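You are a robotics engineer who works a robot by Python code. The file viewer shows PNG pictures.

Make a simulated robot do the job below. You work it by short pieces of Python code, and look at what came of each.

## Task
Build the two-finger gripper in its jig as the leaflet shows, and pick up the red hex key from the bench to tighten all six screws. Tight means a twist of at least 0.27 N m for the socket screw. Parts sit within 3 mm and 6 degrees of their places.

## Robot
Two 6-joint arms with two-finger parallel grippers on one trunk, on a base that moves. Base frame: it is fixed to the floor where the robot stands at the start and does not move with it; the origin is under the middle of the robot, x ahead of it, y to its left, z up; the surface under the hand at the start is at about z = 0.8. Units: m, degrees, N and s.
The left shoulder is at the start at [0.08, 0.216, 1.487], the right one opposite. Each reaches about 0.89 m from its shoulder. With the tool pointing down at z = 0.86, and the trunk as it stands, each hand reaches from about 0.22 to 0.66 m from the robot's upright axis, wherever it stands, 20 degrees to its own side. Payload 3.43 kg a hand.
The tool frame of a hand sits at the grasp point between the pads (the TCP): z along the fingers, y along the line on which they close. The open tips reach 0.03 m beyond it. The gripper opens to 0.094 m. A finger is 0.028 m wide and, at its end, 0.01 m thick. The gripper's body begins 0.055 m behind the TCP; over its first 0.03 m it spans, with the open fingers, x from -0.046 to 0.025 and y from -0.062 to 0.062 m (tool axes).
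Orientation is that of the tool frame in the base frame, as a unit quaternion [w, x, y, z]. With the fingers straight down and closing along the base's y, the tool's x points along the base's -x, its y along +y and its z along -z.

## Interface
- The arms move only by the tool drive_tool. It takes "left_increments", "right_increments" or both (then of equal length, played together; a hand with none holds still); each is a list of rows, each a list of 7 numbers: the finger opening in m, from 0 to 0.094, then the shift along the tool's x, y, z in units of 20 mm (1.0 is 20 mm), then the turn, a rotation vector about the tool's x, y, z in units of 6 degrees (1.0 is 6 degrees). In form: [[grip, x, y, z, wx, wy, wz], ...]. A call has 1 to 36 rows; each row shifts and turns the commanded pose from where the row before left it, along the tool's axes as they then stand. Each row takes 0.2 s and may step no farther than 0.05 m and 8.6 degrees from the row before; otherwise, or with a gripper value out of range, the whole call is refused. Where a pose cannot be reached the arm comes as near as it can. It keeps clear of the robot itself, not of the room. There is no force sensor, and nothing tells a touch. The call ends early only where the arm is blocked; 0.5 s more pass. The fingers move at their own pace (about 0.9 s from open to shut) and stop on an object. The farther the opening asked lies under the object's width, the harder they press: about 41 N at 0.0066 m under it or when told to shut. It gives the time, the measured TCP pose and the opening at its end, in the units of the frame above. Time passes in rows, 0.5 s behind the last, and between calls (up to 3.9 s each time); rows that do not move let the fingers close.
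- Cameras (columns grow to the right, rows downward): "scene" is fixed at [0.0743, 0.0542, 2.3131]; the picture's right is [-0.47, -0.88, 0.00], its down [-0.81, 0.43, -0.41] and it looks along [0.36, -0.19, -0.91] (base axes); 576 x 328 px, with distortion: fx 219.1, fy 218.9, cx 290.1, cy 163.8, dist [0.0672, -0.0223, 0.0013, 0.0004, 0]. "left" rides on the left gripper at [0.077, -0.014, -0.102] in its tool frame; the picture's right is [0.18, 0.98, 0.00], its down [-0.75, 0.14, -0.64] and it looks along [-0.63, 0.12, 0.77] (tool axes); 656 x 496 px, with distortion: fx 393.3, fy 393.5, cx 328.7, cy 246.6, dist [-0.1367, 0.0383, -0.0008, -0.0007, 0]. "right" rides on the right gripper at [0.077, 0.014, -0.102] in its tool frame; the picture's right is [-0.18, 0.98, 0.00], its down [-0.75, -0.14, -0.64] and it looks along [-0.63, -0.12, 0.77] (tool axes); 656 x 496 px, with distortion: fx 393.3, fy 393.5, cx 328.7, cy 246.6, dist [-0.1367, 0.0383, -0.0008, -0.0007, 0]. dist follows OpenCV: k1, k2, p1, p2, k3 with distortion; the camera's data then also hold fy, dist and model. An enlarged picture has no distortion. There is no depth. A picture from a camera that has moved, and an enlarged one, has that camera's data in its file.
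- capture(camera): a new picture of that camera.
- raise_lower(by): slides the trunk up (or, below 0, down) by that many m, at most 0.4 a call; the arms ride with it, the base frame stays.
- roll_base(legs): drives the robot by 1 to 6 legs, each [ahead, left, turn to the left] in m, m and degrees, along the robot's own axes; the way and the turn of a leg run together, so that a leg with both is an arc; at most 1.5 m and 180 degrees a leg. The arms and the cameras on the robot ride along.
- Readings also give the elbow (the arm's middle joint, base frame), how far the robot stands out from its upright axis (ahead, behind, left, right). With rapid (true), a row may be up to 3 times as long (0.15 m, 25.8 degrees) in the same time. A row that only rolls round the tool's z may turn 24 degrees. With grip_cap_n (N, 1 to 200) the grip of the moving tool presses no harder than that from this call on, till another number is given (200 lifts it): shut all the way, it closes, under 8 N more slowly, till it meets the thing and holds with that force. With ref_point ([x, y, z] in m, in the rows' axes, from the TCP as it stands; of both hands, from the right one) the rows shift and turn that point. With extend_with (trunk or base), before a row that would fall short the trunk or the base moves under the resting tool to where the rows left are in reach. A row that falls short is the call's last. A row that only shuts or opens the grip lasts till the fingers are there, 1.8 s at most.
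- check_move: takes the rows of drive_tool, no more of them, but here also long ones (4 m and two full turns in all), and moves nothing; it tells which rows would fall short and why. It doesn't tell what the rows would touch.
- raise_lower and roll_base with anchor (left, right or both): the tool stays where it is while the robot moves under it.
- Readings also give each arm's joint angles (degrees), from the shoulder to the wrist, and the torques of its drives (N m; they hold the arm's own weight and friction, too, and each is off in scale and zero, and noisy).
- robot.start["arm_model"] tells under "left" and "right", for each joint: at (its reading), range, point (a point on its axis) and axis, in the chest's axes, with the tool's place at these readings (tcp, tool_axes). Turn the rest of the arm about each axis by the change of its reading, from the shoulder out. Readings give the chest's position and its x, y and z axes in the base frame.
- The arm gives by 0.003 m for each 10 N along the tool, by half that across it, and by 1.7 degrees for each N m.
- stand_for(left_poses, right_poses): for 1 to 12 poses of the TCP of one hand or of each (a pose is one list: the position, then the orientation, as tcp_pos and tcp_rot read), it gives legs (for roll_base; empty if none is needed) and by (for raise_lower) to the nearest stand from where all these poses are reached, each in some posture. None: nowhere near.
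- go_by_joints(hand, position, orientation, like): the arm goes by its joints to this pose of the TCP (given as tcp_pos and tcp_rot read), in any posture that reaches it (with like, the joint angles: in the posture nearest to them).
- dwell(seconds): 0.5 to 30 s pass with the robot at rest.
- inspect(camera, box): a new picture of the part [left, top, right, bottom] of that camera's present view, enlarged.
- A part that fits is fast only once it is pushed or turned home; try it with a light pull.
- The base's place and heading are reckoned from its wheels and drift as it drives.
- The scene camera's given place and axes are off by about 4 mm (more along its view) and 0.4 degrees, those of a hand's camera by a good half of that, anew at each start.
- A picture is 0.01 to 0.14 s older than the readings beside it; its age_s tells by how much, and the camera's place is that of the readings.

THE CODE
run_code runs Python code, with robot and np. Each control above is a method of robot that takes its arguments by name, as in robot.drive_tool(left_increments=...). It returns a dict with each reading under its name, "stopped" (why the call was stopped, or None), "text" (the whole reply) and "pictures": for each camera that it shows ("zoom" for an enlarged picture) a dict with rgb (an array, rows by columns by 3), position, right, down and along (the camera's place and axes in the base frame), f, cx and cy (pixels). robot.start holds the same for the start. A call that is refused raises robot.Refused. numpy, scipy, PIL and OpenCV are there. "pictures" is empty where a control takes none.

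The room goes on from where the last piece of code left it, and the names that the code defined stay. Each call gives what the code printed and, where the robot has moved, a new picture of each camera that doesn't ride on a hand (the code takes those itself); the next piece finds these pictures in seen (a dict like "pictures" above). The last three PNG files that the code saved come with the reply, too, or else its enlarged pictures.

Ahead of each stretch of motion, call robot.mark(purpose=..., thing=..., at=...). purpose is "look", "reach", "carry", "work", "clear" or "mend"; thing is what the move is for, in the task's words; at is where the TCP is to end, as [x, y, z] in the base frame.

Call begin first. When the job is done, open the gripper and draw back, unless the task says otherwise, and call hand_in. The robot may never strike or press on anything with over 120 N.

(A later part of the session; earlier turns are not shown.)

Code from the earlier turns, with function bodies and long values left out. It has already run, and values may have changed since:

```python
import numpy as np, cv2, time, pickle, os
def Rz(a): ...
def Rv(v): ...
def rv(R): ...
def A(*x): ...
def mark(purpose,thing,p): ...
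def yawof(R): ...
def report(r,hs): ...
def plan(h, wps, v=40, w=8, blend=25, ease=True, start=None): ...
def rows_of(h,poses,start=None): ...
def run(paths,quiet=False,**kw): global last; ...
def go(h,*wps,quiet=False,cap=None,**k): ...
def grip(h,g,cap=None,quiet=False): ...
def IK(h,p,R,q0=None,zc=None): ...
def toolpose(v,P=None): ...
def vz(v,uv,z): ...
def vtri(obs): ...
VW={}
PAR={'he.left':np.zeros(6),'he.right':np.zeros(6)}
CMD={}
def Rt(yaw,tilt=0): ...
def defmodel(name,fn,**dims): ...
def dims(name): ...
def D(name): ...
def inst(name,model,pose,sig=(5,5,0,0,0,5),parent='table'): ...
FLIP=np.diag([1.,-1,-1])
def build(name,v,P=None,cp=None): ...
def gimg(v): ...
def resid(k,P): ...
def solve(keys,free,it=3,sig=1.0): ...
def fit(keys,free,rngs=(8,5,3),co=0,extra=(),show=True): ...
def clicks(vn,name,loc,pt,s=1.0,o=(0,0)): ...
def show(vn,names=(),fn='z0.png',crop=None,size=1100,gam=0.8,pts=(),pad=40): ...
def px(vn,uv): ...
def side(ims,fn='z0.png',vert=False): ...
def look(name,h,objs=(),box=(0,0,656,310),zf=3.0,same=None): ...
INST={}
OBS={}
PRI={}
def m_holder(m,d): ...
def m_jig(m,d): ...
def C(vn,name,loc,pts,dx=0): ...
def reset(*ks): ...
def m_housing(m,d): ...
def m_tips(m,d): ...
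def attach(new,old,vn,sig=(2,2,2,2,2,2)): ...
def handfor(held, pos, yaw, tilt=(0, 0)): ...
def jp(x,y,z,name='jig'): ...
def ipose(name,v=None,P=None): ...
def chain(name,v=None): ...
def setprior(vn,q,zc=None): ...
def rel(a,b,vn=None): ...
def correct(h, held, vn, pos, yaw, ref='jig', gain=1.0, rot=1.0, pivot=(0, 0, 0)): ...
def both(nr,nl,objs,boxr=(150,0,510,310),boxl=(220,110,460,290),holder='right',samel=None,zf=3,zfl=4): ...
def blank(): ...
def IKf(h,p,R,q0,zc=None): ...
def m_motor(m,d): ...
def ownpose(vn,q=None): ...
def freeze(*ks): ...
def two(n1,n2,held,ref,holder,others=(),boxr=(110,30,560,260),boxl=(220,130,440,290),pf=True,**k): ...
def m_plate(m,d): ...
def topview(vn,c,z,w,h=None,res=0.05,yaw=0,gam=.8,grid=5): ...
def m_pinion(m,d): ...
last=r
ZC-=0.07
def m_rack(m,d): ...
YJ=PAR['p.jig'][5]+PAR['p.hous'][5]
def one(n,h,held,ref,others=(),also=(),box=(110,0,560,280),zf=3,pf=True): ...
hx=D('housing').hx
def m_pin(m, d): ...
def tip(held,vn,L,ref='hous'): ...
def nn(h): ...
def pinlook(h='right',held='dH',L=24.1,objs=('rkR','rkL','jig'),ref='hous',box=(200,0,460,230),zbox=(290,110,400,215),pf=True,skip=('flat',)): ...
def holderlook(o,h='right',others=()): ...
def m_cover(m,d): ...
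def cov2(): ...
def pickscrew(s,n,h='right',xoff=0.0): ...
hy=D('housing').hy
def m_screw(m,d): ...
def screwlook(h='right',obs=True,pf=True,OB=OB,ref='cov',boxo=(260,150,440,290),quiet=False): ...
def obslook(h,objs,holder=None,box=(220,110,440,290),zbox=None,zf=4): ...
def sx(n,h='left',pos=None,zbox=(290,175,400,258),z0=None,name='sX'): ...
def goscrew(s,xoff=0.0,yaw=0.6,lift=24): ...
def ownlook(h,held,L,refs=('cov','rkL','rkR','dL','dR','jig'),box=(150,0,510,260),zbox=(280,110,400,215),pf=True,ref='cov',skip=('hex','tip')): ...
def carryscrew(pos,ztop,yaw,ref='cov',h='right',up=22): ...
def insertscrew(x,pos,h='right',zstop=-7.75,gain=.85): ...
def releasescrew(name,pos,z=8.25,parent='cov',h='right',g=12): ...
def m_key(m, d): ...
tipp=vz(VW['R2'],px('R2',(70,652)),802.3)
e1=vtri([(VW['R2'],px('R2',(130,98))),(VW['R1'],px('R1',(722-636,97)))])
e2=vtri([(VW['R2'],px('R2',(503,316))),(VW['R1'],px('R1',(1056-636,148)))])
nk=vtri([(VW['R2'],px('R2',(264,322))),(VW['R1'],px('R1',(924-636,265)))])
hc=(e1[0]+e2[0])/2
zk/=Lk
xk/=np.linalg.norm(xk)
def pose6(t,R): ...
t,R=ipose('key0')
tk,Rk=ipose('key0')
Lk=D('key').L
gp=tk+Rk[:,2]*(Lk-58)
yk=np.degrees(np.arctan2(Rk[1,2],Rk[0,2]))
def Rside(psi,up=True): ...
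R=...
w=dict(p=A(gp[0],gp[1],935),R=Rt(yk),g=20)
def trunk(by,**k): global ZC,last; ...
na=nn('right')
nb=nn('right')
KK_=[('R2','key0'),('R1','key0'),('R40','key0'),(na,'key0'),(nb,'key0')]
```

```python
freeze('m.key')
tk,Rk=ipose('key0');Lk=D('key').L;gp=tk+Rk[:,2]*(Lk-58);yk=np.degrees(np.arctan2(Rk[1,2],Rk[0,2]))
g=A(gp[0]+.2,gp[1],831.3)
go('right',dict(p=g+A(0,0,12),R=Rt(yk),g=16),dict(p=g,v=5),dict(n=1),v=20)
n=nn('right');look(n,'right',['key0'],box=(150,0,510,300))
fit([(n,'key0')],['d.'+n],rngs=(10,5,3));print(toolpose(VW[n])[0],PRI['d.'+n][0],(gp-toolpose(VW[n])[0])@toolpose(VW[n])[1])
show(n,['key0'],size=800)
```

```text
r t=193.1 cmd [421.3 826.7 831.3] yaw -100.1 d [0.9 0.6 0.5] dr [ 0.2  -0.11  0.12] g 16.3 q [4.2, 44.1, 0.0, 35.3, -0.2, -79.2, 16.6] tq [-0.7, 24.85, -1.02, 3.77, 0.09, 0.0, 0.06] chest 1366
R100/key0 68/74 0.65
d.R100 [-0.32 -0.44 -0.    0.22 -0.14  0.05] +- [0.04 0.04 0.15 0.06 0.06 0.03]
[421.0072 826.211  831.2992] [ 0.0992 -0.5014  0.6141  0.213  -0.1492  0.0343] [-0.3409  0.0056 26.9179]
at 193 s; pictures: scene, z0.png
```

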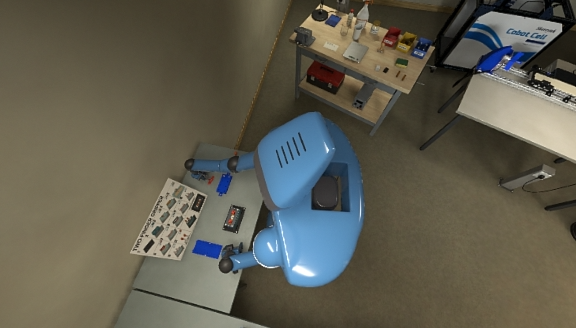

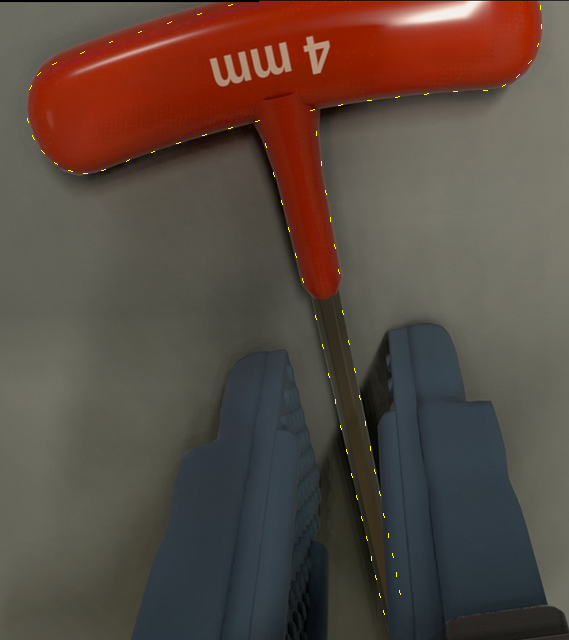

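```python
go('right',dict(p=CMD['right'][0]-A(0,0,.5),g=9,n=1),ease=False,quiet=True)
grip('right',0)
n=nn('right');look(n,'right',['key0'],box=(150,0,510,300))
fit([(n,'key0')],['d.'+n],rngs=(10,5,3))
KEYPICK=(CMD['right'][0].copy(),CMD['right'][1].copy());KEY0=ipose('key0')
def attach6(new,old,vn,sig):
    v=VW[vn];t,R=ipose(old,v);p,Q=toolpose(v);Q=Q@FLIP;inst(new,INST[old][0],pose6(Q.T@(t-p),Q.T@R),sig,'hand')
attach6('keyR','key0',n,(2,2,3,3,3,3));print(PAR['p.keyR'])
mark('carry','hex key',CMD['right'][0]+A(-5,-20,45))
go('right',dict(p=CMD['right'][0]+A(0,0,12),v=6),dict(p=CMD['right'][0]+A(-5,-20,45),v=20))
n=nn('right');look(n,'right',['keyR'],box=(150,0,510,300))
fit([(n,'keyR')],['p.keyR'],rngs=(10,5,3))
show(n,['keyR'],size=800)
```

```text
r t=194.2 cmd [421.3 826.7 830.8] yaw -100.1 d [0.9 1.  0.6] dr [ 0.2  -0.11  0.12] g 3.3 q [4.2, 44.4, 0.0, 34.6, -0.1, -78.9, 16.6] tq [-0.75, 24.09, -0.87, 4.1, 0.01, -0.03, 0.01] chest 1366
R101/key0 47/51 0.72
d.R101 [-0.22 -0.05 -0.03  0.13 -0.07 -0.01] +- [0.05 0.04 0.14 0.06 0.06 0.04]
[-87.3165  -0.0312 -28.7905  -0.0181  88.4236  89.7172]
r t=195.8 cmd [416.3 806.7 875.8] yaw -100.1 d [ 0.4  0.3 -0.4] dr [ 0.2  -0.11  0.12] g 3.3 q [3.4, 36.6, 0.0, 57.1, -0.2, -93.6, 17.3] tq [-0.09, 23.43, -1.29, 4.44, 0.12, -0.03, 0.08] chest 1366
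R102/keyR 49/50 0.75
p.keyR [-87.16  -0.22 -29.32  -0.1   88.02  89.52] +- [0.08 0.32 1.82 0.23 0.72 0.46]
at 196 s; pictures: scene, z0.png
```

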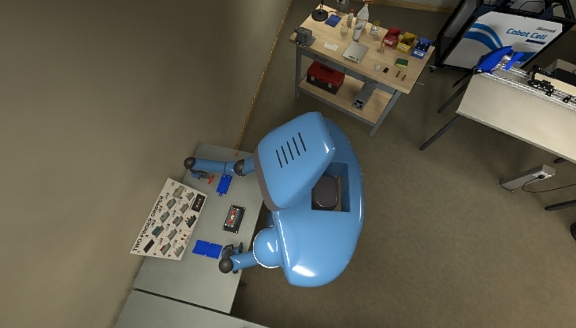

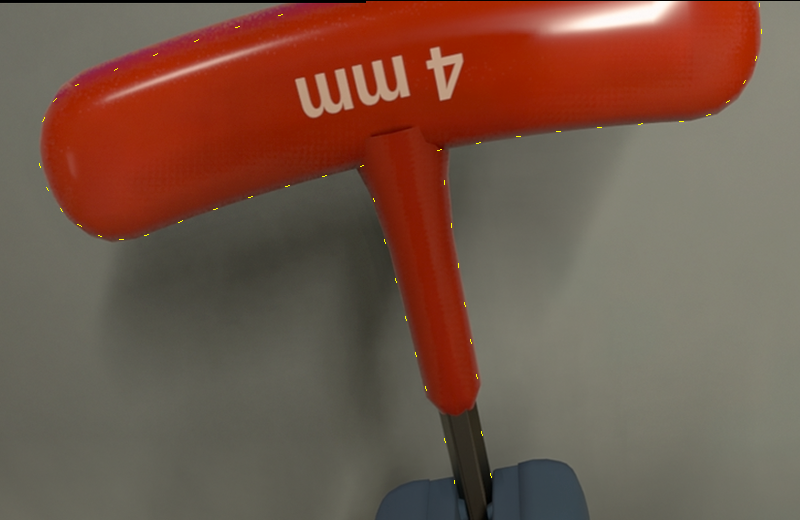

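```python
PAR['p.keyR'][:]=[-87.25,-0.08,-28.9,-0.05,88.3,89.65];PRI['p.keyR']=(PAR['p.keyR'].copy(),A(1,.5,1,1,1,2))
def handfor6(held,t,Ro):
    x=PAR['p.'+held];Rh=Rv([x[3],x[4],0])@Rz(x[5]);H=Ro@Rh.T;return dict(p=A(*t)-H@x[:3],R=H@FLIP)
KT=A(350,560,842)
for yw in(70,250):
    w=handfor6('keyR',KT,Rz(yw))
    if w['R'][:,2]@A(np.cos(np.radians(160)),np.sin(np.radians(160)),0)>.9: wr=w;KYAW=yw
print(KYAW,wr)
mark('carry','hex key',wr['p'])
trunk(140)
wl=dict(p=A(350,560,1032),R=Rt(-110),g=50)
pr=plan('right',[dict(p=wr['p']+A(10,25,25),R=wr['R'],w=7),dict(**wr,v=14)])
pl_=plan('left',[dict(p=A(200,500,1030),R=Rt(-125,5),g=60,v=22),dict(**wl,v=22)])
x=PAR['p.keyR'];lo=[]
for p,R,g in pr:
    H=R@FLIP;pts=[p+H@x[:3]]+[p+R@A(a,b,c) for a in(-50,100) for b in(-65,65) for c in(-55,-120)]+[p+R@A(0,0,-205)-A(0,0,50)]
    lo.append(np.round(min(pts,key=lambda q:q[2])))
print(np.array(lo).tolist(),len(pr),len(pl_))
print(robot.check_move(right_increments=rows_of('right',pr))['text'],robot.check_move(left_increments=rows_of('left',pl_))['text'])
```

```text
250 {'p': array([374.7621, 551.1416, 930.069 ]), 'R': array([[-0.0278,  0.3358, -0.9415],
       [ 0.0105,  0.9419,  0.3356],
       [ 0.9996, -0.0006, -0.0297]])}
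l t=198.0 cmd [  25.  440. 1015.] yaw -155.0 d [-0.1  2.1 -0.9] dr [-0.1   0.01 -0.05] g 80.5 q [16.1, -13.5, 0.0, 119.8, 27.1, -105.5, -84.4] tq [0.44, 5.14, 0.02, 7.02, 0.52, -0.1, 0.09] chest 1506
r t=198.0 cmd [ 416.3  806.7 1015.8] yaw -100.1 d [-0.1  0.5 -0.6] dr [ 0.2  -0.11  0.12] g 3.3 q [3.4, 36.6, 0.0, 57.0, -0.2, -93.5, 17.3] tq [-0.75, 22.71, -0.88, 4.64, 0.0, -0.23, -0.07] chest 1506
[[432.0, 888.0, 984.0], [434.0, 877.0, 978.0], [435.0, 861.0, 969.0], [435.0, 845.0, 960.0], [435.0, 828.0, 951.0], [434.0, 811.0, 943.0], [433.0, 794.0, 934.0], [430.0, 776.0, 926.0], [427.0, 759.0, 918.0], [423.0, 741.0, 911.0], [418.0, 723.0, 903.0], [413.0, 706.0, 897.0], [407.0, 688.0, 891.0], [401.0, 671.0, 885.0], [394.0, 654.0, 881.0], [386.0, 637.0, 876.0], [379.0, 621.0, 873.0], [371.0, 605.0, 870.0], [363.0, 591.0, 867.0], [357.0, 579.0, 861.0], [354.0, 570.0, 852.0], [351.0, 563.0, 845.0], [350.0, 560.0, 842.0]] 23 18
every row is in reach every row is in reach
at 198 s; pictures: scene
```

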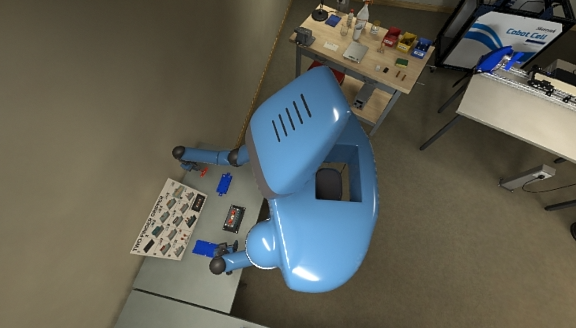

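```python
pl_=plan('left',[dict(p=A(240,518,1034),R=Rt(-115,2),g=55,n=20),dict(p=A(350,560,1034),R=Rt(-110),g=44,v=20),dict(n=1)])
dmin=[]
for i,(p,R,g) in enumerate(pl_):
    q,Q,_=pr[min(i,len(pr)-1)];hc=q+Q@A(58,0,27);dmin.append((round(np.linalg.norm((p-hc)[:2])),round(p[2]-30-hc[2])))
print(dmin[-10:],len(pl_))
run({'right':pr,'left':pl_})
nR=nn('right');look(nR,'right',['keyR'],box=(150,0,510,310))
nL=nn('left');look(nL,'left',['keyR'],box=(150,0,510,310));VW[nL]['holder']=nR
side([show(nR,['keyR'],None,size=800),show(nL,['keyR'],None,size=800)])
```

```text
[(143, -3), (123, 7), (101, 14), (78, 17), (59, 17), (39, 17), (19, 17), (4, 17), (2, 17), (2, 17)] 29
r t=204.7 cmd [374.8 551.1 930.1] yaw 159.3 d [1.2 0.8 0.2] dr [-0.1   0.05  0.26] g 3.3 q [29.6, -4.8, 0.0, 61.4, 88.9, -88.7, 56.8] tq [-0.69, 7.05, -0.33, 2.32, 1.15, -0.86, 0.03] chest 1506
l t=204.7 cmd [ 350.  560. 1034.] yaw -110.0 d [0.6 1.6 2.1] dr [-0.16 -0.03 -0.12] g 44.4 q [-46.5, 22.7, 0.0, 83.7, 0.2, -106.4, 15.7] tq [0.11, 16.33, 0.26, 7.01, -0.05, -0.05, -0.02] chest 1506
at 205 s; pictures: scene, z0.png
```

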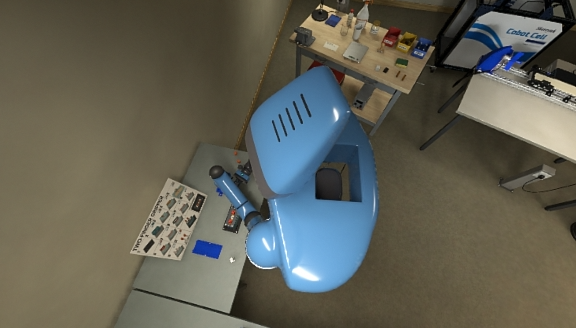

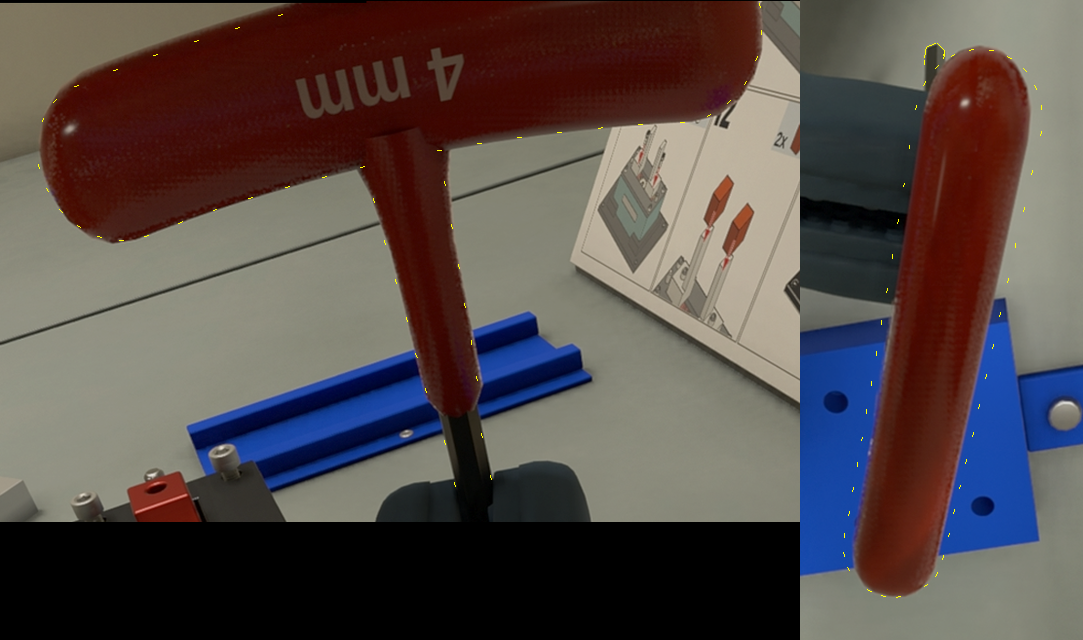

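```python
def m_key(m,d):
    cam=m.cam;e=cam[:2]/(np.linalg.norm(cam[:2])+1e-9);e=A(-e[1],e[0])
    m.cur='shaft'
    V=np.array([[d.rs*np.cos(np.radians(60*k+d.ph)),d.rs*np.sin(np.radians(60*k+d.ph))] for k in range(6)])
    pr=(V@e)/(np.linalg.norm(cam[:2])-V@A(e[1],-e[0]))
    for k in(pr.argmin(),pr.argmax()): m.line((*V[k],0),(*V[k],d.Ls),30,.02)
    m.cur='tip'
    for k in range(6): m.line((*V[k],0),(*V[(k+1)%6],0),3,.25)
    m.ocyl(0,0,d.rs*.85,0,d.Ls)
    m.cur='neck'
    for s in(-1,1): m.line((*(s*e*d.r0),d.Ls+2),(*(s*e*d.r1),d.L-d.rh-8),6)
    m.ocyl(0,0,d.r0,d.Ls,d.L)
    Sc=A(1,d.rh/d.ry,1);cam=cam*Sc
    m.cur='handle';xs=np.linspace(-d.a,d.a,15);Cc=np.stack([xs,0*xs,d.L-d.sag*(xs/d.a)**2],1);T=np.stack([1+0*xs,0*xs,-2*d.sag*xs/d.a**2],1);T/=np.linalg.norm(T,axis=1)[:,None]
    Vw=cam-Cc;Vw/=np.linalg.norm(Vw,axis=1)[:,None];N=np.cross(T,Vw);N/=np.linalg.norm(N,axis=1)[:,None];rr=(d.rh-d.tp*(xs/d.a)**2)[:,None]
    for s in(-1,1): m.add((Cc+s*rr*N)/Sc,T)
    m.cur='ends'
    for i,s in((0,-1),(-1,1)):
        M=np.cross(Vw[i],N[i]);M*=np.sign(M@T[i])*s;t=np.linspace(-1.2,1.2,9)[:,None]
        m.add((Cc[i]+rr[i]*(np.cos(t)*M+np.sin(t)*N[i]))/Sc,(-np.sin(t)*M+np.cos(t)*N[i])/Sc)
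    k=(d.rh-d.tp)*.68;m.obox(-d.a-k,d.a+k,-d.ry*.68,d.ry*.68,d.L-d.sag*.6-k*.8,d.L-d.sag*.6+k*.8)
defmodel('key',m_key,L=(145.3,2),Ls=(111,.5),rs=(2.3,.02),ph=(0,0),r0=(2.95,.3),r1=(3.4,.5),a=(28.7,1),rh=(7.2,.7),sag=(2,1),tp=(0,.3),ry=(5.7,.7))
for k in [k for k in OBS if k[1] in('key0','keyR')]: del OBS[k]
VW[nL]['og']=5
KK=[(nR,'keyR'),(nL,'keyR')]
fit(KK,['p.keyR','m.key','d.'+nL],rngs=(12,6,4),show=False)
fit(KK+KK_+[('R100','key0')],['p.keyR','m.key','d.'+nL,'d.'+nR,'p.key0','d.R100','d.'+na,'d.'+nb],rngs=(5,4,3))
def keyin(h,name,vn):
    v=VW[vn];t,R=ipose(name,v);p,Q=toolpose(v);Q=Q@FLIP;return Q.T@(t-p),Q.T@(t+R[:,2]*D('key').L-p),Q.T@R
print(keyin('left','keyR',nL))
side([show(nR,['keyR'],None,size=800),show(nL,['keyR'],None,size=800)])
```

```text
R103/keyR 52/53 0.77; L104/keyR 66/66 0.37; R2/key0 130/130 0.25; R1/key0 76/76 0.39; R40/key0 24/26 0.92; R98/key0 92/100 0.48; R99/key0 98/110 0.66; R100/key0 80/89 0.45
p.keyR [-86.61  -0.12 -29.01  -0.01  88.25  90.02] +- [0.33 0.12 0.3  0.08 0.09 0.1 ]
m.key {'L': 145.21, 'Ls': 110.99, 'rs': 2.25, 'ph': 0.0, 'r0': 3.24, 'r1': 3.41, 'a': 28.54, 'rh': 7.45, 'sag': 2.42, 'tp': 0.07, 'ry': 5.97} +- [0.33 0.5  0.01 0.   0.04 0.04 0.05 0.03 0.04 0.04 0.03]
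d.L104 [ 0.    1.11  1.25 -0.14 -0.13 -0.14] +- [0.3  0.29 0.28 0.05 0.06 0.06]
d.R103 [ 0.29 -0.63  0.25 -0.05  0.09  0.24] +- [0.3  0.29 0.28 0.05 0.06 0.06]
p.key0 [436.37 912.53 802.2   87.17 -15.45 -10.  ] +- [0.1  0.32 0.26 0.11 0.04 0.12]
d.R100 [-0.5  -1.02  0.51  0.2  -0.15  0.07] +- [0.07 0.09 0.21 0.06 0.06 0.04]
d.R98 [-0.13 -0.26  0.65  0.28 -0.06  0.01] +- [0.14 0.15 0.29 0.06 0.06 0.04]
d.R99 [-0.35 -0.55  1.2   0.28 -0.05  0.04] +- [0.1  0.12 0.24 0.06 0.06 0.04]
(array([   1.4289,    0.065 , -192.3261]), array([  1.4015,   0.8006, -47.1143]), array([[ 0.9999, -0.0134, -0.0002],
       [ 0.0134,  0.9999,  0.0051],
       [ 0.0001, -0.0051,  1.    ]]))
at 205 s; pictures: z0.png
```

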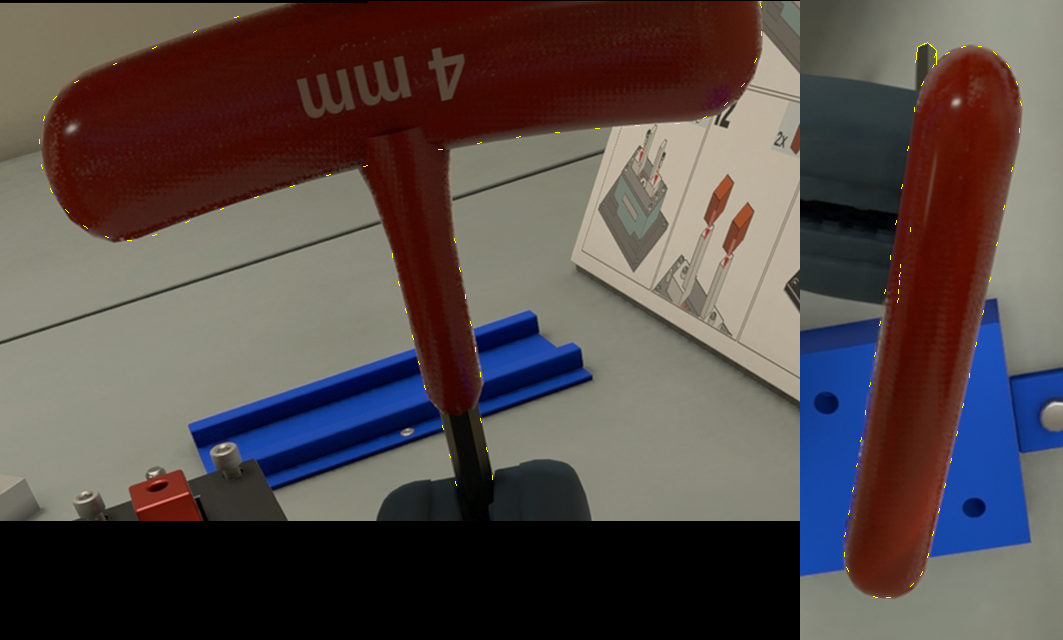

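```python
freeze('m.key');Lk=D('key').L
def keycorr(vn,zh=5.0,gain=1.0):
    v=VW[vn];t,R=ipose('keyR',v);p,Q=toolpose(v);Hd=R;pd=t+R[:,2]*(Lk-zh);dR=Rv(rv(Hd@FLIP@Q.T)*gain)
    return dict(p=CMD['left'][0]+(pd-p)*A(gain,gain,1),R=dR@CMD['left'][1])
w=keycorr(nL,gain=.6);print(w['p'])
mark('reach','hex key',w['p'])
go('left',dict(p=A(*w['p'][:2],1020),R=w['R'],g=30),dict(p=w['p'],g=24,v=12),dict(n=2),v=14)
def handlook():
    nR=nn('right');look(nR,'right',['keyR'],box=(150,0,510,310))
    nL=nn('left');look(nL,'left',['keyR'],box=(150,0,510,310));VW[nL]['holder']=nR;VW[nL]['og']=5
    fit([(nL,'keyR')],['d.'+nL,'d.'+nR],rngs=(12,6,4,3));print(keyin('left','keyR',nL));return nR,nL
nR,nL=handlook()
side([show(nR,['keyR'],None,size=700),show(nL,['keyR'],None,size=900)])
```

```text
[350.2178 558.9728 981.8906]
l t=207.2 cmd [350.2 559.  981.9] yaw -109.5 d [0.1 1.4 1.1] dr [-0.08 -0.01  0.  ] g 23.6 q [-46.6, 21.6, 0.0, 75.9, -0.1, -97.6, 16.3] tq [-0.04, 16.28, 0.44, 7.17, -0.04, -0.14, -0.03] chest 1506
L106/keyR 66/68 0.42
d.L106 [-0.83  0.69  0.87 -0.13 -0.03 -0.06] +- [0.28 0.29 0.29 0.05 0.04 0.05]
d.R105 [-0.17 -0.58  0.14 -0.03  0.1   0.27] +- [0.28 0.29 0.29 0.05 0.04 0.05]
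(array([  -0.0223,    0.4899, -139.9488]), array([0.0537, 0.58  , 5.2649]), array([[ 1.    , -0.0047,  0.0005],
       [ 0.0047,  1.    ,  0.0006],
       [-0.0005, -0.0006,  1.    ]]))
at 207 s; pictures: scene, z0.png
```

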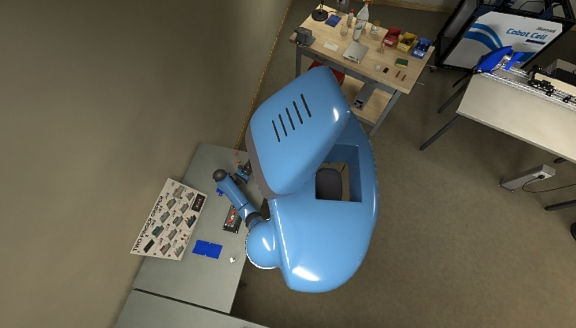

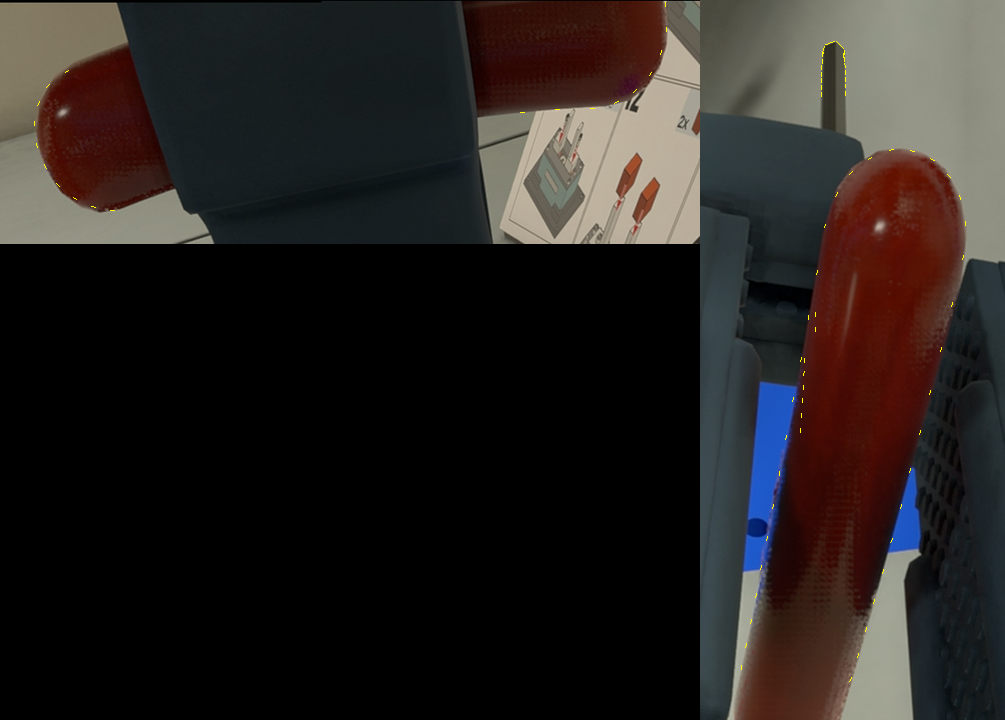

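```python
H=CMD['left'][1]@FLIP
go('left',dict(p=CMD['left'][0]+H@A(0,0.4,0),g=17,n=1),ease=False,quiet=True)
grip('left',0)
n1=nn('left');look(n1,'left',['keyR'],box=(250,0,420,310),zf=4);VW[n1]['holder']=nR;VW[n1]['og']=5
HAND=dict(left=(CMD['left'][0].copy(),CMD['left'][1].copy()),right=(CMD['right'][0].copy(),CMD['right'][1].copy()))
grip('right',24)
inst('keyL','key',(0,0,-139.95,0,0,0.2),(1,1,.7,.6,.6,.6),'hand')
n=nn('left');look(n,'left',['keyL'],box=(250,0,420,310),zf=4);VW[n]['og']=24
fit([(n,'keyL')],['p.keyL'],rngs=(12,6,4,3))
side([show(n1,['keyR'],None,size=800),show(n,['keyL'],None,size=800)])
```

```text
l t=209.0 cmd [350.6 558.8 981.9] yaw -109.5 d [-1.1  1.5  2. ] dr [-0.18  0.06  0.  ] g 15.5 q [-46.7, 21.8, 0.0, 75.6, -0.1, -97.6, 16.3] tq [0.15, 15.99, 0.33, 7.01, -0.12, 0.06, -0.03] chest 1506
r t=209.8 cmd [374.8 551.1 930.1] yaw 159.3 d [ 1.2  1.1 -0.2] dr [-0.1   0.05  0.26] g 23.8 q [29.6, -4.7, 0.0, 61.3, 88.9, -88.6, 56.8] tq [-0.78, 7.23, -0.3, 2.67, 1.01, -0.79, 0.07] chest 1506
L108/keyL 41/44 0.44
p.keyL [   0.16    0.45 -139.51    0.15    0.12    0.21] +- [0.79 0.21 0.34 0.1  0.31 0.09]
at 210 s; pictures: scene, z0.png
```

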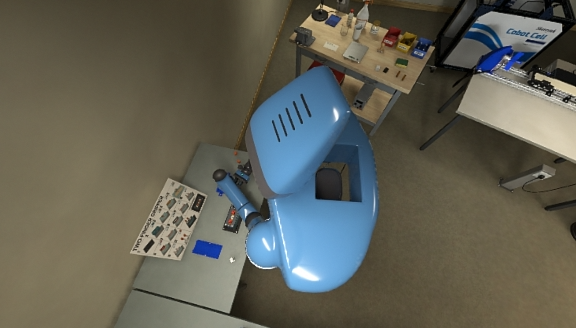

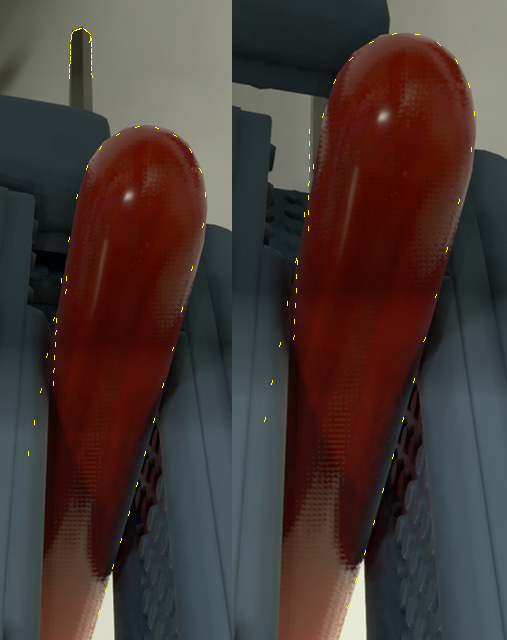

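```python
Rr=CMD['right'][1];wr=dict(p=A(375,500,920),R=Rside(178),g=80)
pr=plan('right',[dict(p=CMD['right'][0]-Rr[:,2]*22,v=8,g=26),dict(p=A(405,525,925),R=Rside(170),g=60,v=14),dict(**wr,v=14)])
s=jp(hx,-hy,8.25+5.1,'cov');wl=dict(p=A(s[0],s[1],s[2]+15+139.7),R=Rt(45))
pl_=plan('left',[dict(n=3),dict(p=CMD['left'][0]+A(-8,0,44),turn=(0,0,30),v=12),dict(p=wl['p'],turn=(0,0,45-30-yawof(CMD['left'][1])),w=8.4),dict(n=2)],blend=15)
print(len(pr),len(pl_),IK('right',wr['p'],wr['R']),IK('left',*pl_[-1][:2]))
mark('carry','hex key',wl['p'])
run({'right':pr,'left':pl_})
SC=['sFR','sBR','sFL','sBL'];OB=['cov','hous','jig','rkR','rkL','dL','dR']+SC
nL=nn('left');look(nL,'left',OB+['keyL'],box=(160,0,520,200),zf=5.5)
nR=nn('right');look(nR,'right',OB+['keyL'],box=(190,20,470,260),zf=5);VW[nR]['holder']=nL
side([show(nL,['cov','keyL']+SC,None,size=1100,gam=.6,pad=20),show(nR,['hous','cov','keyL']+SC,None,size=900,gam=.6,pad=20)])
```

```text
10 26 (array([  31.2,   -0.1,    0. ,   52.3,   78.4, -104.5,   50.7]), 0.0) (array([ -39.8,    5.3,    0. ,  106.5,    0.2, -111.8,  164.2]), 0.0)
r t=215.1 cmd [375. 500. 920.] yaw 178.4 d [0.1 0.9 0.5] dr [-0.23  0.17 -0.01] g 80.2 q [31.2, -0.4, 0.0, 52.8, 78.6, -104.5, 51.2] tq [-0.53, 7.87, -1.17, 2.21, 0.98, -0.92, 0.01] chest 1506
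l t=215.1 cmd [ 248.1  495.1 1027.4] yaw 45.0 d [-0.1  2.1  0.8] dr [ 0.03 -0.27  0.05] g 15.5 q [-39.5, 5.2, 0.0, 106.8, 0.5, -111.8, 164.0] tq [-0.33, 11.57, 0.34, 6.66, -0.07, 0.0, -0.04] chest 1506
at 215 s; pictures: scene, z0.png
```

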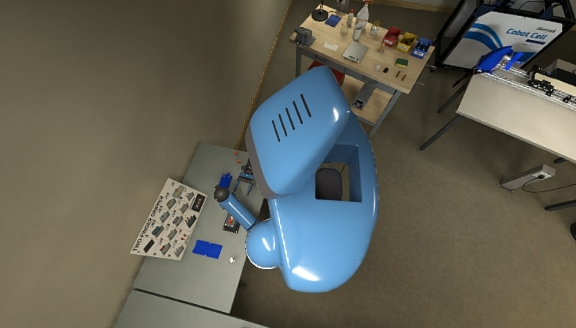

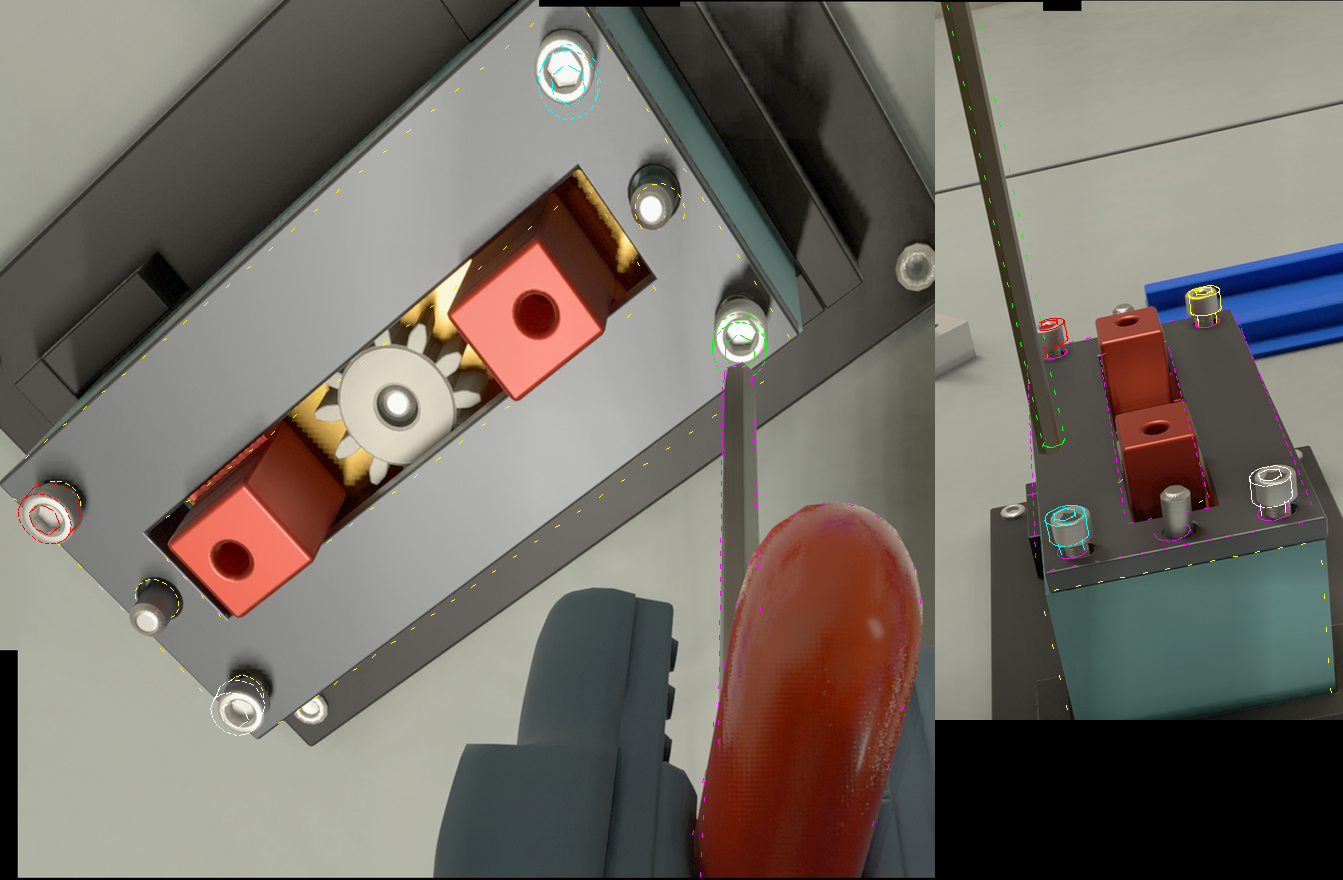

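```python
PAR['p.hous'][[0,1,5]]=[-0.3,-0.3,0];PRI['p.hous']=(PAR['p.hous'].copy(),A(.6,.6,.01,.01,.01,.5))
HS=('top','pocket','floor','bore','pin1','pin-1','hole11','hole1-1','hole-11','hole-1-1')
SK={'jig':('wall',),'hous':HS,'rkL':('bar','teeth'),'rkR':('bar','teeth'),**{o:('hex','tip') for o in SC}}
for q in(nL,nR): VW[q]['skip']=dict(SK)
ex=[C(nL,'cov',[(hx,hy,13.3),(hx,-hy,13.3),(-hx,hy,13.3),(-hx,-hy,13.3)],[(565,72),(740,337),(45,517),(239,709)])]
solve(ex,['d.'+nL,'p.hous'],4);print(PAR['d.'+nL],PRI['d.'+nL][0],PAR['p.hous'])
fit([(nR,'hous'),(nR,'cov')],['d.'+nR],rngs=(10,5),co=20,show=False)
PRI['p.rkL']=(PAR['p.rkL'].copy(),A(.5,.5,.2,.2,.2,.7));PRI['p.rkR']=(PAR['p.rkR'].copy(),A(.5,.5,.2,.2,.2,.7))
for k in('dL','dR'): PRI['p.'+k]=(PAR['p.'+k].copy(),A(.4,.4,.2,1,1,0))
KK=[(q,o) for q in(nL,nR) for o in OB]
fit(KK,['d.'+nL,'d.'+nR,'p.hous','p.rkL','p.rkR','p.dL','p.dR']+['p.'+s for s in SC],rngs=(8,5,3))
fit([(nL,'keyL'),(nR,'keyL')],['p.keyL'],rngs=(14,7,4,3))
ims=[]
for s in SC:
    t,_=ipose(s);ims.append(topview(nL,t,t[2]+5.1,12,res=0.035,yaw=YJ,gam=1.5,grid=3))
side(ims)
```

```text
[-0.9942  0.3667  0.9877 -0.036  -0.3524  0.0373] [-0.8101  0.6096  0.7937  0.0673 -0.3377  0.032 ] [ 0.1209  0.2415  7.1038 -0.0179 -0.0115  0.107 ]
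L109/cov 138/138 1.22; L109/hous 29/29 1.10; L109/jig 82/82 0.43; L109/rkR 56/67 0.73; L109/rkL 60/63 0.67; L109/dL 40/40 0.49; L109/dR 34/42 1.08; L109/sFR 44/45 0.41; L109/sBR 43/45 1.45; L109/sFL 43/45 1.05; L109/sBL 42/45 1.17; R110/cov 145/148 0.69; R110/hous 7/9 2.58; R110/jig 87/87 0.54; R110/rkR 55/55 0.75; R110/rkL 63/63 0.75; R110/dL 24/25 0.65; R110/dR 39/42 1.07; R110/sFR 49/50 0.42; R110/sBR 50/51 0.43; R110/sFL 31/31 0.36; R110/sBL 51/51 0.41
d.L109 [-1.75 -0.13  1.14  0.14 -0.4   0.09] +- [0.12 0.1  0.07 0.03 0.03 0.02]
d.R110 [-0.55 -0.53  0.43 -0.05  0.14 -0.06] +- [0.08 0.08 0.09 0.03 0.02 0.02]
p.hous [-0.77  0.35  7.11 -0.03 -0.01  0.46] +- [0.04 0.03 0.01 0.01 0.01 0.02]
p.rkL [-29.94  -0.22  39.92   0.28  -0.72 180.76] +- [0.06 0.05 0.05 0.11 0.11 0.18]
p.rkR [30.07 -0.44 40.19  0.38  0.01 -0.52] +- [0.05 0.05 0.05 0.11 0.1  0.18]
p.dL [-53.81  -0.26  65.95  -0.15  -0.38   0.  ] +- [0.07 0.04 0.07 0.46 0.74 0.  ]
p.dR [54.19 -0.07 66.71  0.04 -1.61  0.  ] +- [0.05 0.04 0.05 0.38 0.51 0.  ]
p.sFR [ 53.93 -21.44   8.3    0.48  -0.74   0.  ] +- [0.04 0.03 0.05 0.41 0.49 0.  ]
p.sBR [53.97 20.67  8.43  1.79 -0.57  0.  ] +- [0.04 0.03 0.05 0.38 0.44 0.  ]
p.sFL [-53.42 -21.41   7.95  -0.15  -3.53   0.  ] +- [0.07 0.04 0.08 0.57 0.6  0.  ]
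p.sBL [-53.57  20.72   8.19  -0.3   -2.06   0.  ] +- [0.07 0.03 0.07 0.42 0.6  0.  ]
L109/keyL 82/87 0.55; R110/keyL 49/52 0.44
p.keyL [  -0.35    0.11 -140.63    0.02    0.18   -0.2 ] +- [0.04 0.02 0.1  0.02 0.02 0.08]
at 215 s; pictures: z0.png
```

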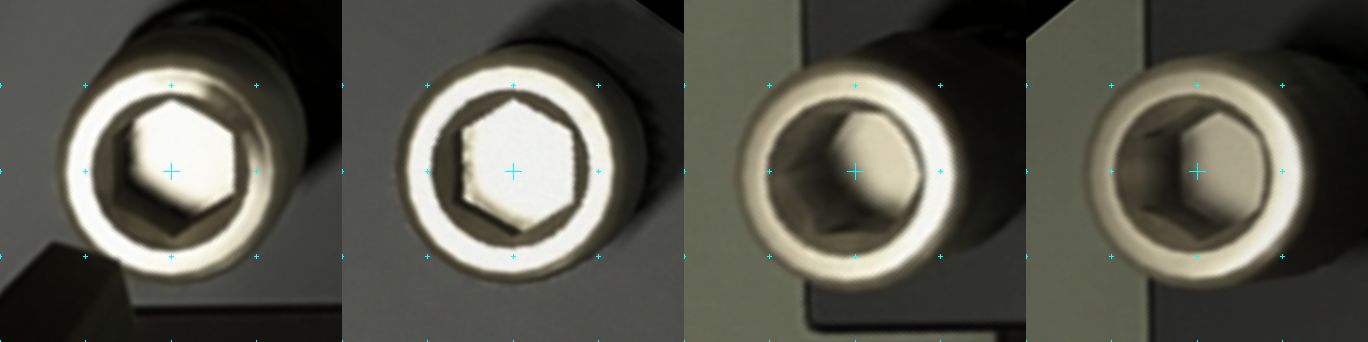

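```python
s=open('/workdir/lib2.py').read();print(len(s));print(s[:4500])
import inspect as _i
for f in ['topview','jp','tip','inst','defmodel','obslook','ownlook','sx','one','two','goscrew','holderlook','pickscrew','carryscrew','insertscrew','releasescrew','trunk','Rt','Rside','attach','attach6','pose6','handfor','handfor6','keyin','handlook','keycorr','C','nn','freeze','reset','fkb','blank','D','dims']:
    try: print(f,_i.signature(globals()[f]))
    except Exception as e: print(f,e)
print(last['text'])
side([show(nL,['keyL','sFR'],fn=None,size=700),show(nR,['keyL','sFR'],fn=None,size=700)])
```

```text
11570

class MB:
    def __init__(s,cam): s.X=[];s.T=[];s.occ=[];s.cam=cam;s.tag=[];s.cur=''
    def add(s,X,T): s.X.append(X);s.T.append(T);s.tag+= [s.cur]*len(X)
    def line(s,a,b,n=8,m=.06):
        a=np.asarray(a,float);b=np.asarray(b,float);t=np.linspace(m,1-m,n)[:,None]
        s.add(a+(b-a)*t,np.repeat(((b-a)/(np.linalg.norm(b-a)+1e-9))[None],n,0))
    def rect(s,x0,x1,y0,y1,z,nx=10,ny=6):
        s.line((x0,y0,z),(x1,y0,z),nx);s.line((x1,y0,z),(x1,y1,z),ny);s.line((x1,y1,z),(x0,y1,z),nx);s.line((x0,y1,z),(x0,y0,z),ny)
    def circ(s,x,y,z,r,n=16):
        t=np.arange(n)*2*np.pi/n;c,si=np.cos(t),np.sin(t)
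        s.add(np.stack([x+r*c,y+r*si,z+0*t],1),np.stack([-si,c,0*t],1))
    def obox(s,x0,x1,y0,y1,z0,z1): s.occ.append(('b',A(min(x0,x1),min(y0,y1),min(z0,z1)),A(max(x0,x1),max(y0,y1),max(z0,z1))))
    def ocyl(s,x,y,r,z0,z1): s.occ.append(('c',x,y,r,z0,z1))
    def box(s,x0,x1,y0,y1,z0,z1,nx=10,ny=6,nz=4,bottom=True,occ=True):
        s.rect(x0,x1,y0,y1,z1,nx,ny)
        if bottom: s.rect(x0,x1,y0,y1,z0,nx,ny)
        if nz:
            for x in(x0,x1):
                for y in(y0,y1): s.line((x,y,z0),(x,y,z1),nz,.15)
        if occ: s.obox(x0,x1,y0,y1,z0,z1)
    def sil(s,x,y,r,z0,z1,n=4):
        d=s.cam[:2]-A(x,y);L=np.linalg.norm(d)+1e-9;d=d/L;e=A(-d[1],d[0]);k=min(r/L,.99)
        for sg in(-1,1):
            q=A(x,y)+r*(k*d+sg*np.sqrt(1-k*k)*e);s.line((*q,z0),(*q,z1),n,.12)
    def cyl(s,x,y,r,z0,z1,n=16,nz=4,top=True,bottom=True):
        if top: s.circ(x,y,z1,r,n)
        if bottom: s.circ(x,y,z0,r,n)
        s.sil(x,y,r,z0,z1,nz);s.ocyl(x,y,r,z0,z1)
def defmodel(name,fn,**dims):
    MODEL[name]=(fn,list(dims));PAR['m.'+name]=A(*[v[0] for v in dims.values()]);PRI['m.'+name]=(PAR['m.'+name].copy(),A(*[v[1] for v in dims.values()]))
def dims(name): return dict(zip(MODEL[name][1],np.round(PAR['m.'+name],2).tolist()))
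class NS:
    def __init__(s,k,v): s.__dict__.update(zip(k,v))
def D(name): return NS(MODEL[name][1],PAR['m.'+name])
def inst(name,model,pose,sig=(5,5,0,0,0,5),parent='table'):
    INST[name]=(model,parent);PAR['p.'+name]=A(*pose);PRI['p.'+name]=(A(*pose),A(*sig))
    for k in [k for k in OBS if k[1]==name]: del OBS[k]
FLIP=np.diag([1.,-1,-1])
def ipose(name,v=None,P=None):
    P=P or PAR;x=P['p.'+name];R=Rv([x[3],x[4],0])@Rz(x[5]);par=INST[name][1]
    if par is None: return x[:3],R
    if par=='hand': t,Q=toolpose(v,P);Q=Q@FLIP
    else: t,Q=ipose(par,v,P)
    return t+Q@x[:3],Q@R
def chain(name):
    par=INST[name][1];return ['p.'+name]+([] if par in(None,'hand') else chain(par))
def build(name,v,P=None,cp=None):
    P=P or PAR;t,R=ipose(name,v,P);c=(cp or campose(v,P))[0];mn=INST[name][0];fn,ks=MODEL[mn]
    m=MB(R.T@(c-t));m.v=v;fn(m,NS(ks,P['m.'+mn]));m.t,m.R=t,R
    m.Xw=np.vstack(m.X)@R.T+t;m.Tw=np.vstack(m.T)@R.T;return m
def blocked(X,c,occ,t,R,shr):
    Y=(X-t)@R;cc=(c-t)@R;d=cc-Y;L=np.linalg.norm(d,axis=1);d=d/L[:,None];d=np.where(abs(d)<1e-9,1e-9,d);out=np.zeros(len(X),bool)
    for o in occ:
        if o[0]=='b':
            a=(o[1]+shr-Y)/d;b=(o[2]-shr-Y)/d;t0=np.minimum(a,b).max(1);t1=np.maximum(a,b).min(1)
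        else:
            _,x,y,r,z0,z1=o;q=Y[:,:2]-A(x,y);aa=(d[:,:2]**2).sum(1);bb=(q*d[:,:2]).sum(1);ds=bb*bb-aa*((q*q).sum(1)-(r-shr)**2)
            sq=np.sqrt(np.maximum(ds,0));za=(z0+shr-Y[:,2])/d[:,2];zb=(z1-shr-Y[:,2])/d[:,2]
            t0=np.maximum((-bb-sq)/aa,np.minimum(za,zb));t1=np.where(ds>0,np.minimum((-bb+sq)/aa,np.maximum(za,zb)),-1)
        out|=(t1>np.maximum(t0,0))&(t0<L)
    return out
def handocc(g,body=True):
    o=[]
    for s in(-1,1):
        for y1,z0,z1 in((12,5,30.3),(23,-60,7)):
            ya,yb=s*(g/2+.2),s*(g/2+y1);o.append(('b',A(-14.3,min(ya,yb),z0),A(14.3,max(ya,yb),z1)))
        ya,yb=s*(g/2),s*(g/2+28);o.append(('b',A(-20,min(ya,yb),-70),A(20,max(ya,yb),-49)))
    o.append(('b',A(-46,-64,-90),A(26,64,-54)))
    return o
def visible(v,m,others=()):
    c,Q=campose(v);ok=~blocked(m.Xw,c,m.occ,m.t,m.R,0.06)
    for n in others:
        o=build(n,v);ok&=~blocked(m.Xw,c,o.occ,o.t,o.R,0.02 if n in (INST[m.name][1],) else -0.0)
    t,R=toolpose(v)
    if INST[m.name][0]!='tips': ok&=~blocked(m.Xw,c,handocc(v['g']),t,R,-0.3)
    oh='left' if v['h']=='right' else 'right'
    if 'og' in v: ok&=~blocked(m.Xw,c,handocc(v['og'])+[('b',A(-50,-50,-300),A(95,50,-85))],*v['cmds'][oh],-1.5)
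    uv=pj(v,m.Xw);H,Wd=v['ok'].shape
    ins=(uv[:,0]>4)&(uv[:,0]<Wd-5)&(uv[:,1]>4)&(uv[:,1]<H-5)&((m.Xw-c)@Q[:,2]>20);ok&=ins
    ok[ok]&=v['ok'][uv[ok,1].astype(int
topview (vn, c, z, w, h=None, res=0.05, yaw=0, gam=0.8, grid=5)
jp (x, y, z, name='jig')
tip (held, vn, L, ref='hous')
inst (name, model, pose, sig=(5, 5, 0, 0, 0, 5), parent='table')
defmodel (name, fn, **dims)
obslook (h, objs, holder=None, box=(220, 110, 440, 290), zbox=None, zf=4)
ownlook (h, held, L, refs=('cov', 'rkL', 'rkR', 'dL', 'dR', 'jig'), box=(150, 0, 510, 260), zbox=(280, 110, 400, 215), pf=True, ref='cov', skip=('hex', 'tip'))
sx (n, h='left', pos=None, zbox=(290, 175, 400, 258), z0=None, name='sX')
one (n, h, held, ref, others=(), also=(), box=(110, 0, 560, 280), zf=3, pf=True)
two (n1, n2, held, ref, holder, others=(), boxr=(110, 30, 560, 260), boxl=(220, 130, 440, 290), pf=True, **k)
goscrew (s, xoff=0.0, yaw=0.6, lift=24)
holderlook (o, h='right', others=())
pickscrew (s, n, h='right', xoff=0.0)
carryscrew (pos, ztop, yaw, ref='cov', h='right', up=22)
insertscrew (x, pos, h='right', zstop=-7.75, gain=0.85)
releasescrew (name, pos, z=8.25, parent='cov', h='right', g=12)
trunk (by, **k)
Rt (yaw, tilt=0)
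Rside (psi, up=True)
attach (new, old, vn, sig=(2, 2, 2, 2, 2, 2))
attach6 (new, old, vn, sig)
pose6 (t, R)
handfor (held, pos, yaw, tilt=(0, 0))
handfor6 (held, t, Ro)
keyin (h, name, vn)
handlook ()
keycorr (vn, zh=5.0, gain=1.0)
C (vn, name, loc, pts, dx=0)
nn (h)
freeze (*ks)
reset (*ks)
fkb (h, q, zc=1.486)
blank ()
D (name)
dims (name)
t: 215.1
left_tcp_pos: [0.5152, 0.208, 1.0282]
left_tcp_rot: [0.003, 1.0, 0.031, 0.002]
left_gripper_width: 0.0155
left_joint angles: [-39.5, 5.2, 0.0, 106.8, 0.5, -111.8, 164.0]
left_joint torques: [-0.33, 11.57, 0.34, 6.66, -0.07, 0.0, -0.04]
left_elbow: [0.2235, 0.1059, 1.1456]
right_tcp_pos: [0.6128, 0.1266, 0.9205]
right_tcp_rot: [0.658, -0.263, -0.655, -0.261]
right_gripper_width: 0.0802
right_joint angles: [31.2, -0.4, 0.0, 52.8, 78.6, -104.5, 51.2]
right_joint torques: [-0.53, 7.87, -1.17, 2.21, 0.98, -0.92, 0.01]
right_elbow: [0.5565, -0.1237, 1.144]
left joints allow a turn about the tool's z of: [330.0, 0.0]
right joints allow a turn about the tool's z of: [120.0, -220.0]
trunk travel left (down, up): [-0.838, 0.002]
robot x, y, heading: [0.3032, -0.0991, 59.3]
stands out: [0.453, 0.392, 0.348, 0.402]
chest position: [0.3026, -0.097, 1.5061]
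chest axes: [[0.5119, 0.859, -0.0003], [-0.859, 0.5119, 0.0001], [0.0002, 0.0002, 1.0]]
at 215 s; pictures: z0.png
```

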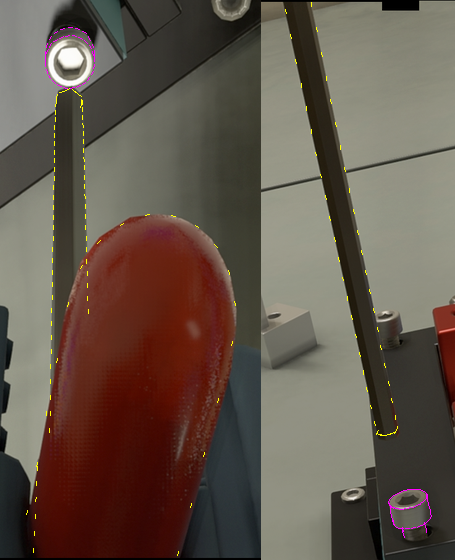

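```python
print(nL,nR,VW[nL]['objs'],VW[nR]['objs'],VW[nR].get('holder'),VW[nL].get('skip'),VW[nR].get('skip'))
print(INST['keyL'],INST['sFR'],dims(INST['keyL'][0]),dims(INST['sFR'][0]))
print(np.round(rel('keyL','sFR',nL),2),np.round(ipose('keyL',VW[nL])[0],2),np.round(ipose('sFR')[0],2))
for n in ['keyL','sFR','sBR','sFL','sBL','hous','cov','jig']: print(n,INST[n],np.round(PAR['p.'+n],2),PRI['p.'+n][1])
print(np.round(PAR['d.'+nL],2),np.round(PAR['d.'+nR],2))
print([k for k in OBS if k[0] in(nL,nR)])
print(set(build('keyL',VW[nL]).tag),set(build('sFR',VW[nL]).tag))
side([show(nL,[],fn=None,size=800),show(nR,[],fn=None,size=800)])
```

```text
L109 R110 ['cov', 'hous', 'jig', 'rkR', 'rkL', 'dL', 'dR', 'sFR', 'sBR', 'sFL', 'sBL', 'keyL'] ['cov', 'hous', 'jig', 'rkR', 'rkL', 'dL', 'dR', 'sFR', 'sBR', 'sFL', 'sBL', 'keyL'] L109 {'jig': ('wall',), 'hous': ('top', 'pocket', 'floor', 'bore', 'pin1', 'pin-1', 'hole11', 'hole1-1', 'hole-11', 'hole-1-1'), 'rkL': ('bar', 'teeth'), 'rkR': ('bar', 'teeth'), 'sFR': ('hex', 'tip'), 'sBR': ('hex', 'tip'), 'sFL': ('hex', 'tip'), 'sBL': ('hex', 'tip')} {'jig': ('wall',), 'hous': ('top', 'pocket', 'floor', 'bore', 'pin1', 'pin-1', 'hole11', 'hole1-1', 'hole-11', 'hole-1-1'), 'rkL': ('bar', 'teeth'), 'rkR': ('bar', 'teeth'), 'sFR': ('hex', 'tip'), 'sBR': ('hex', 'tip'), 'sFL': ('hex', 'tip'), 'sBL': ('hex', 'tip')}
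('key', 'hand') ('screw', 'cov') {'L': 145.21, 'Ls': 110.99, 'rs': 2.25, 'ph': 0.0, 'r0': 3.24, 'r1': 3.41, 'a': 28.54, 'rh': 7.45, 'sag': 2.42, 'tp': 0.07, 'ry': 5.97} {'R': 4.08, 'hh': 5.1, 'c': 0.25, 'r': 2.46, 'L': 16.0, 'hx': 2.5, 'tc': 1.2}
[-1.11 -1.18 20.28 -0.6   0.34 43.83] [247.37 494.82 887.91] [248.71 496.2  867.66]
keyL ('key', 'hand') [  -0.35    0.11 -140.63    0.02    0.18   -0.2 ] [1.  1.  0.7 0.6 0.6 0.6]
sFR ('screw', 'cov') [ 53.93 -21.44   8.3    0.48  -0.74   0.  ] [0.3 0.3 0.5 1.  1.  0. ]
sBR ('screw', 'cov') [53.97 20.67  8.43  1.79 -0.57  0.  ] [0.3 0.3 0.5 1.  1.  0. ]
sFL ('screw', 'cov') [-53.42 -21.41   7.95  -0.15  -3.53   0.  ] [0.3 0.3 0.5 1.  1.  0. ]
sBL ('screw', 'cov') [-53.57  20.72   8.19  -0.3   -2.06   0.  ] [0.3 0.3 0.5 1.  1.  0. ]
hous ('housing', 'jig') [-0.77  0.35  7.11 -0.03 -0.01  0.46] [0.6  0.6  0.01 0.01 0.01 0.5 ]
cov ('cover', 'hous') [-0.09  0.02 51.98  0.02 -0.02 -0.05] [0.0653 0.044  0.0395 0.019  0.018  0.0313]
jig ('jig', 'table') [195.21 516.28   0.     0.     0.     0.65] [0.1081 0.1065 0.     0.     0.     0.0272]
[-1.75 -0.13  1.14  0.14 -0.4   0.09] [-0.55 -0.53  0.43 -0.05  0.14 -0.06]
[('L109', 'cov#'), ('R110', 'hous'), ('R110', 'cov'), ('L109', 'cov'), ('L109', 'hous'), ('L109', 'jig'), ('L109', 'rkR'), ('L109', 'rkL'), ('L109', 'dL'), ('L109', 'dR'), ('L109', 'sFR'), ('L109', 'sBR'), ('L109', 'sFL'), ('L109', 'sBL'), ('R110', 'jig'), ('R110', 'rkR'), ('R110', 'rkL'), ('R110', 'dL'), ('R110', 'dR'), ('R110', 'sFR'), ('R110', 'sBR'), ('R110', 'sFL'), ('R110', 'sBL'), ('L109', 'keyL'), ('R110', 'keyL')]
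{'ends', 'tip', 'shaft', 'handle', 'neck'} {'hex', 'tip', 'head', 'under', 'top', 'shank'}
at 215 s; pictures: z0.png
```

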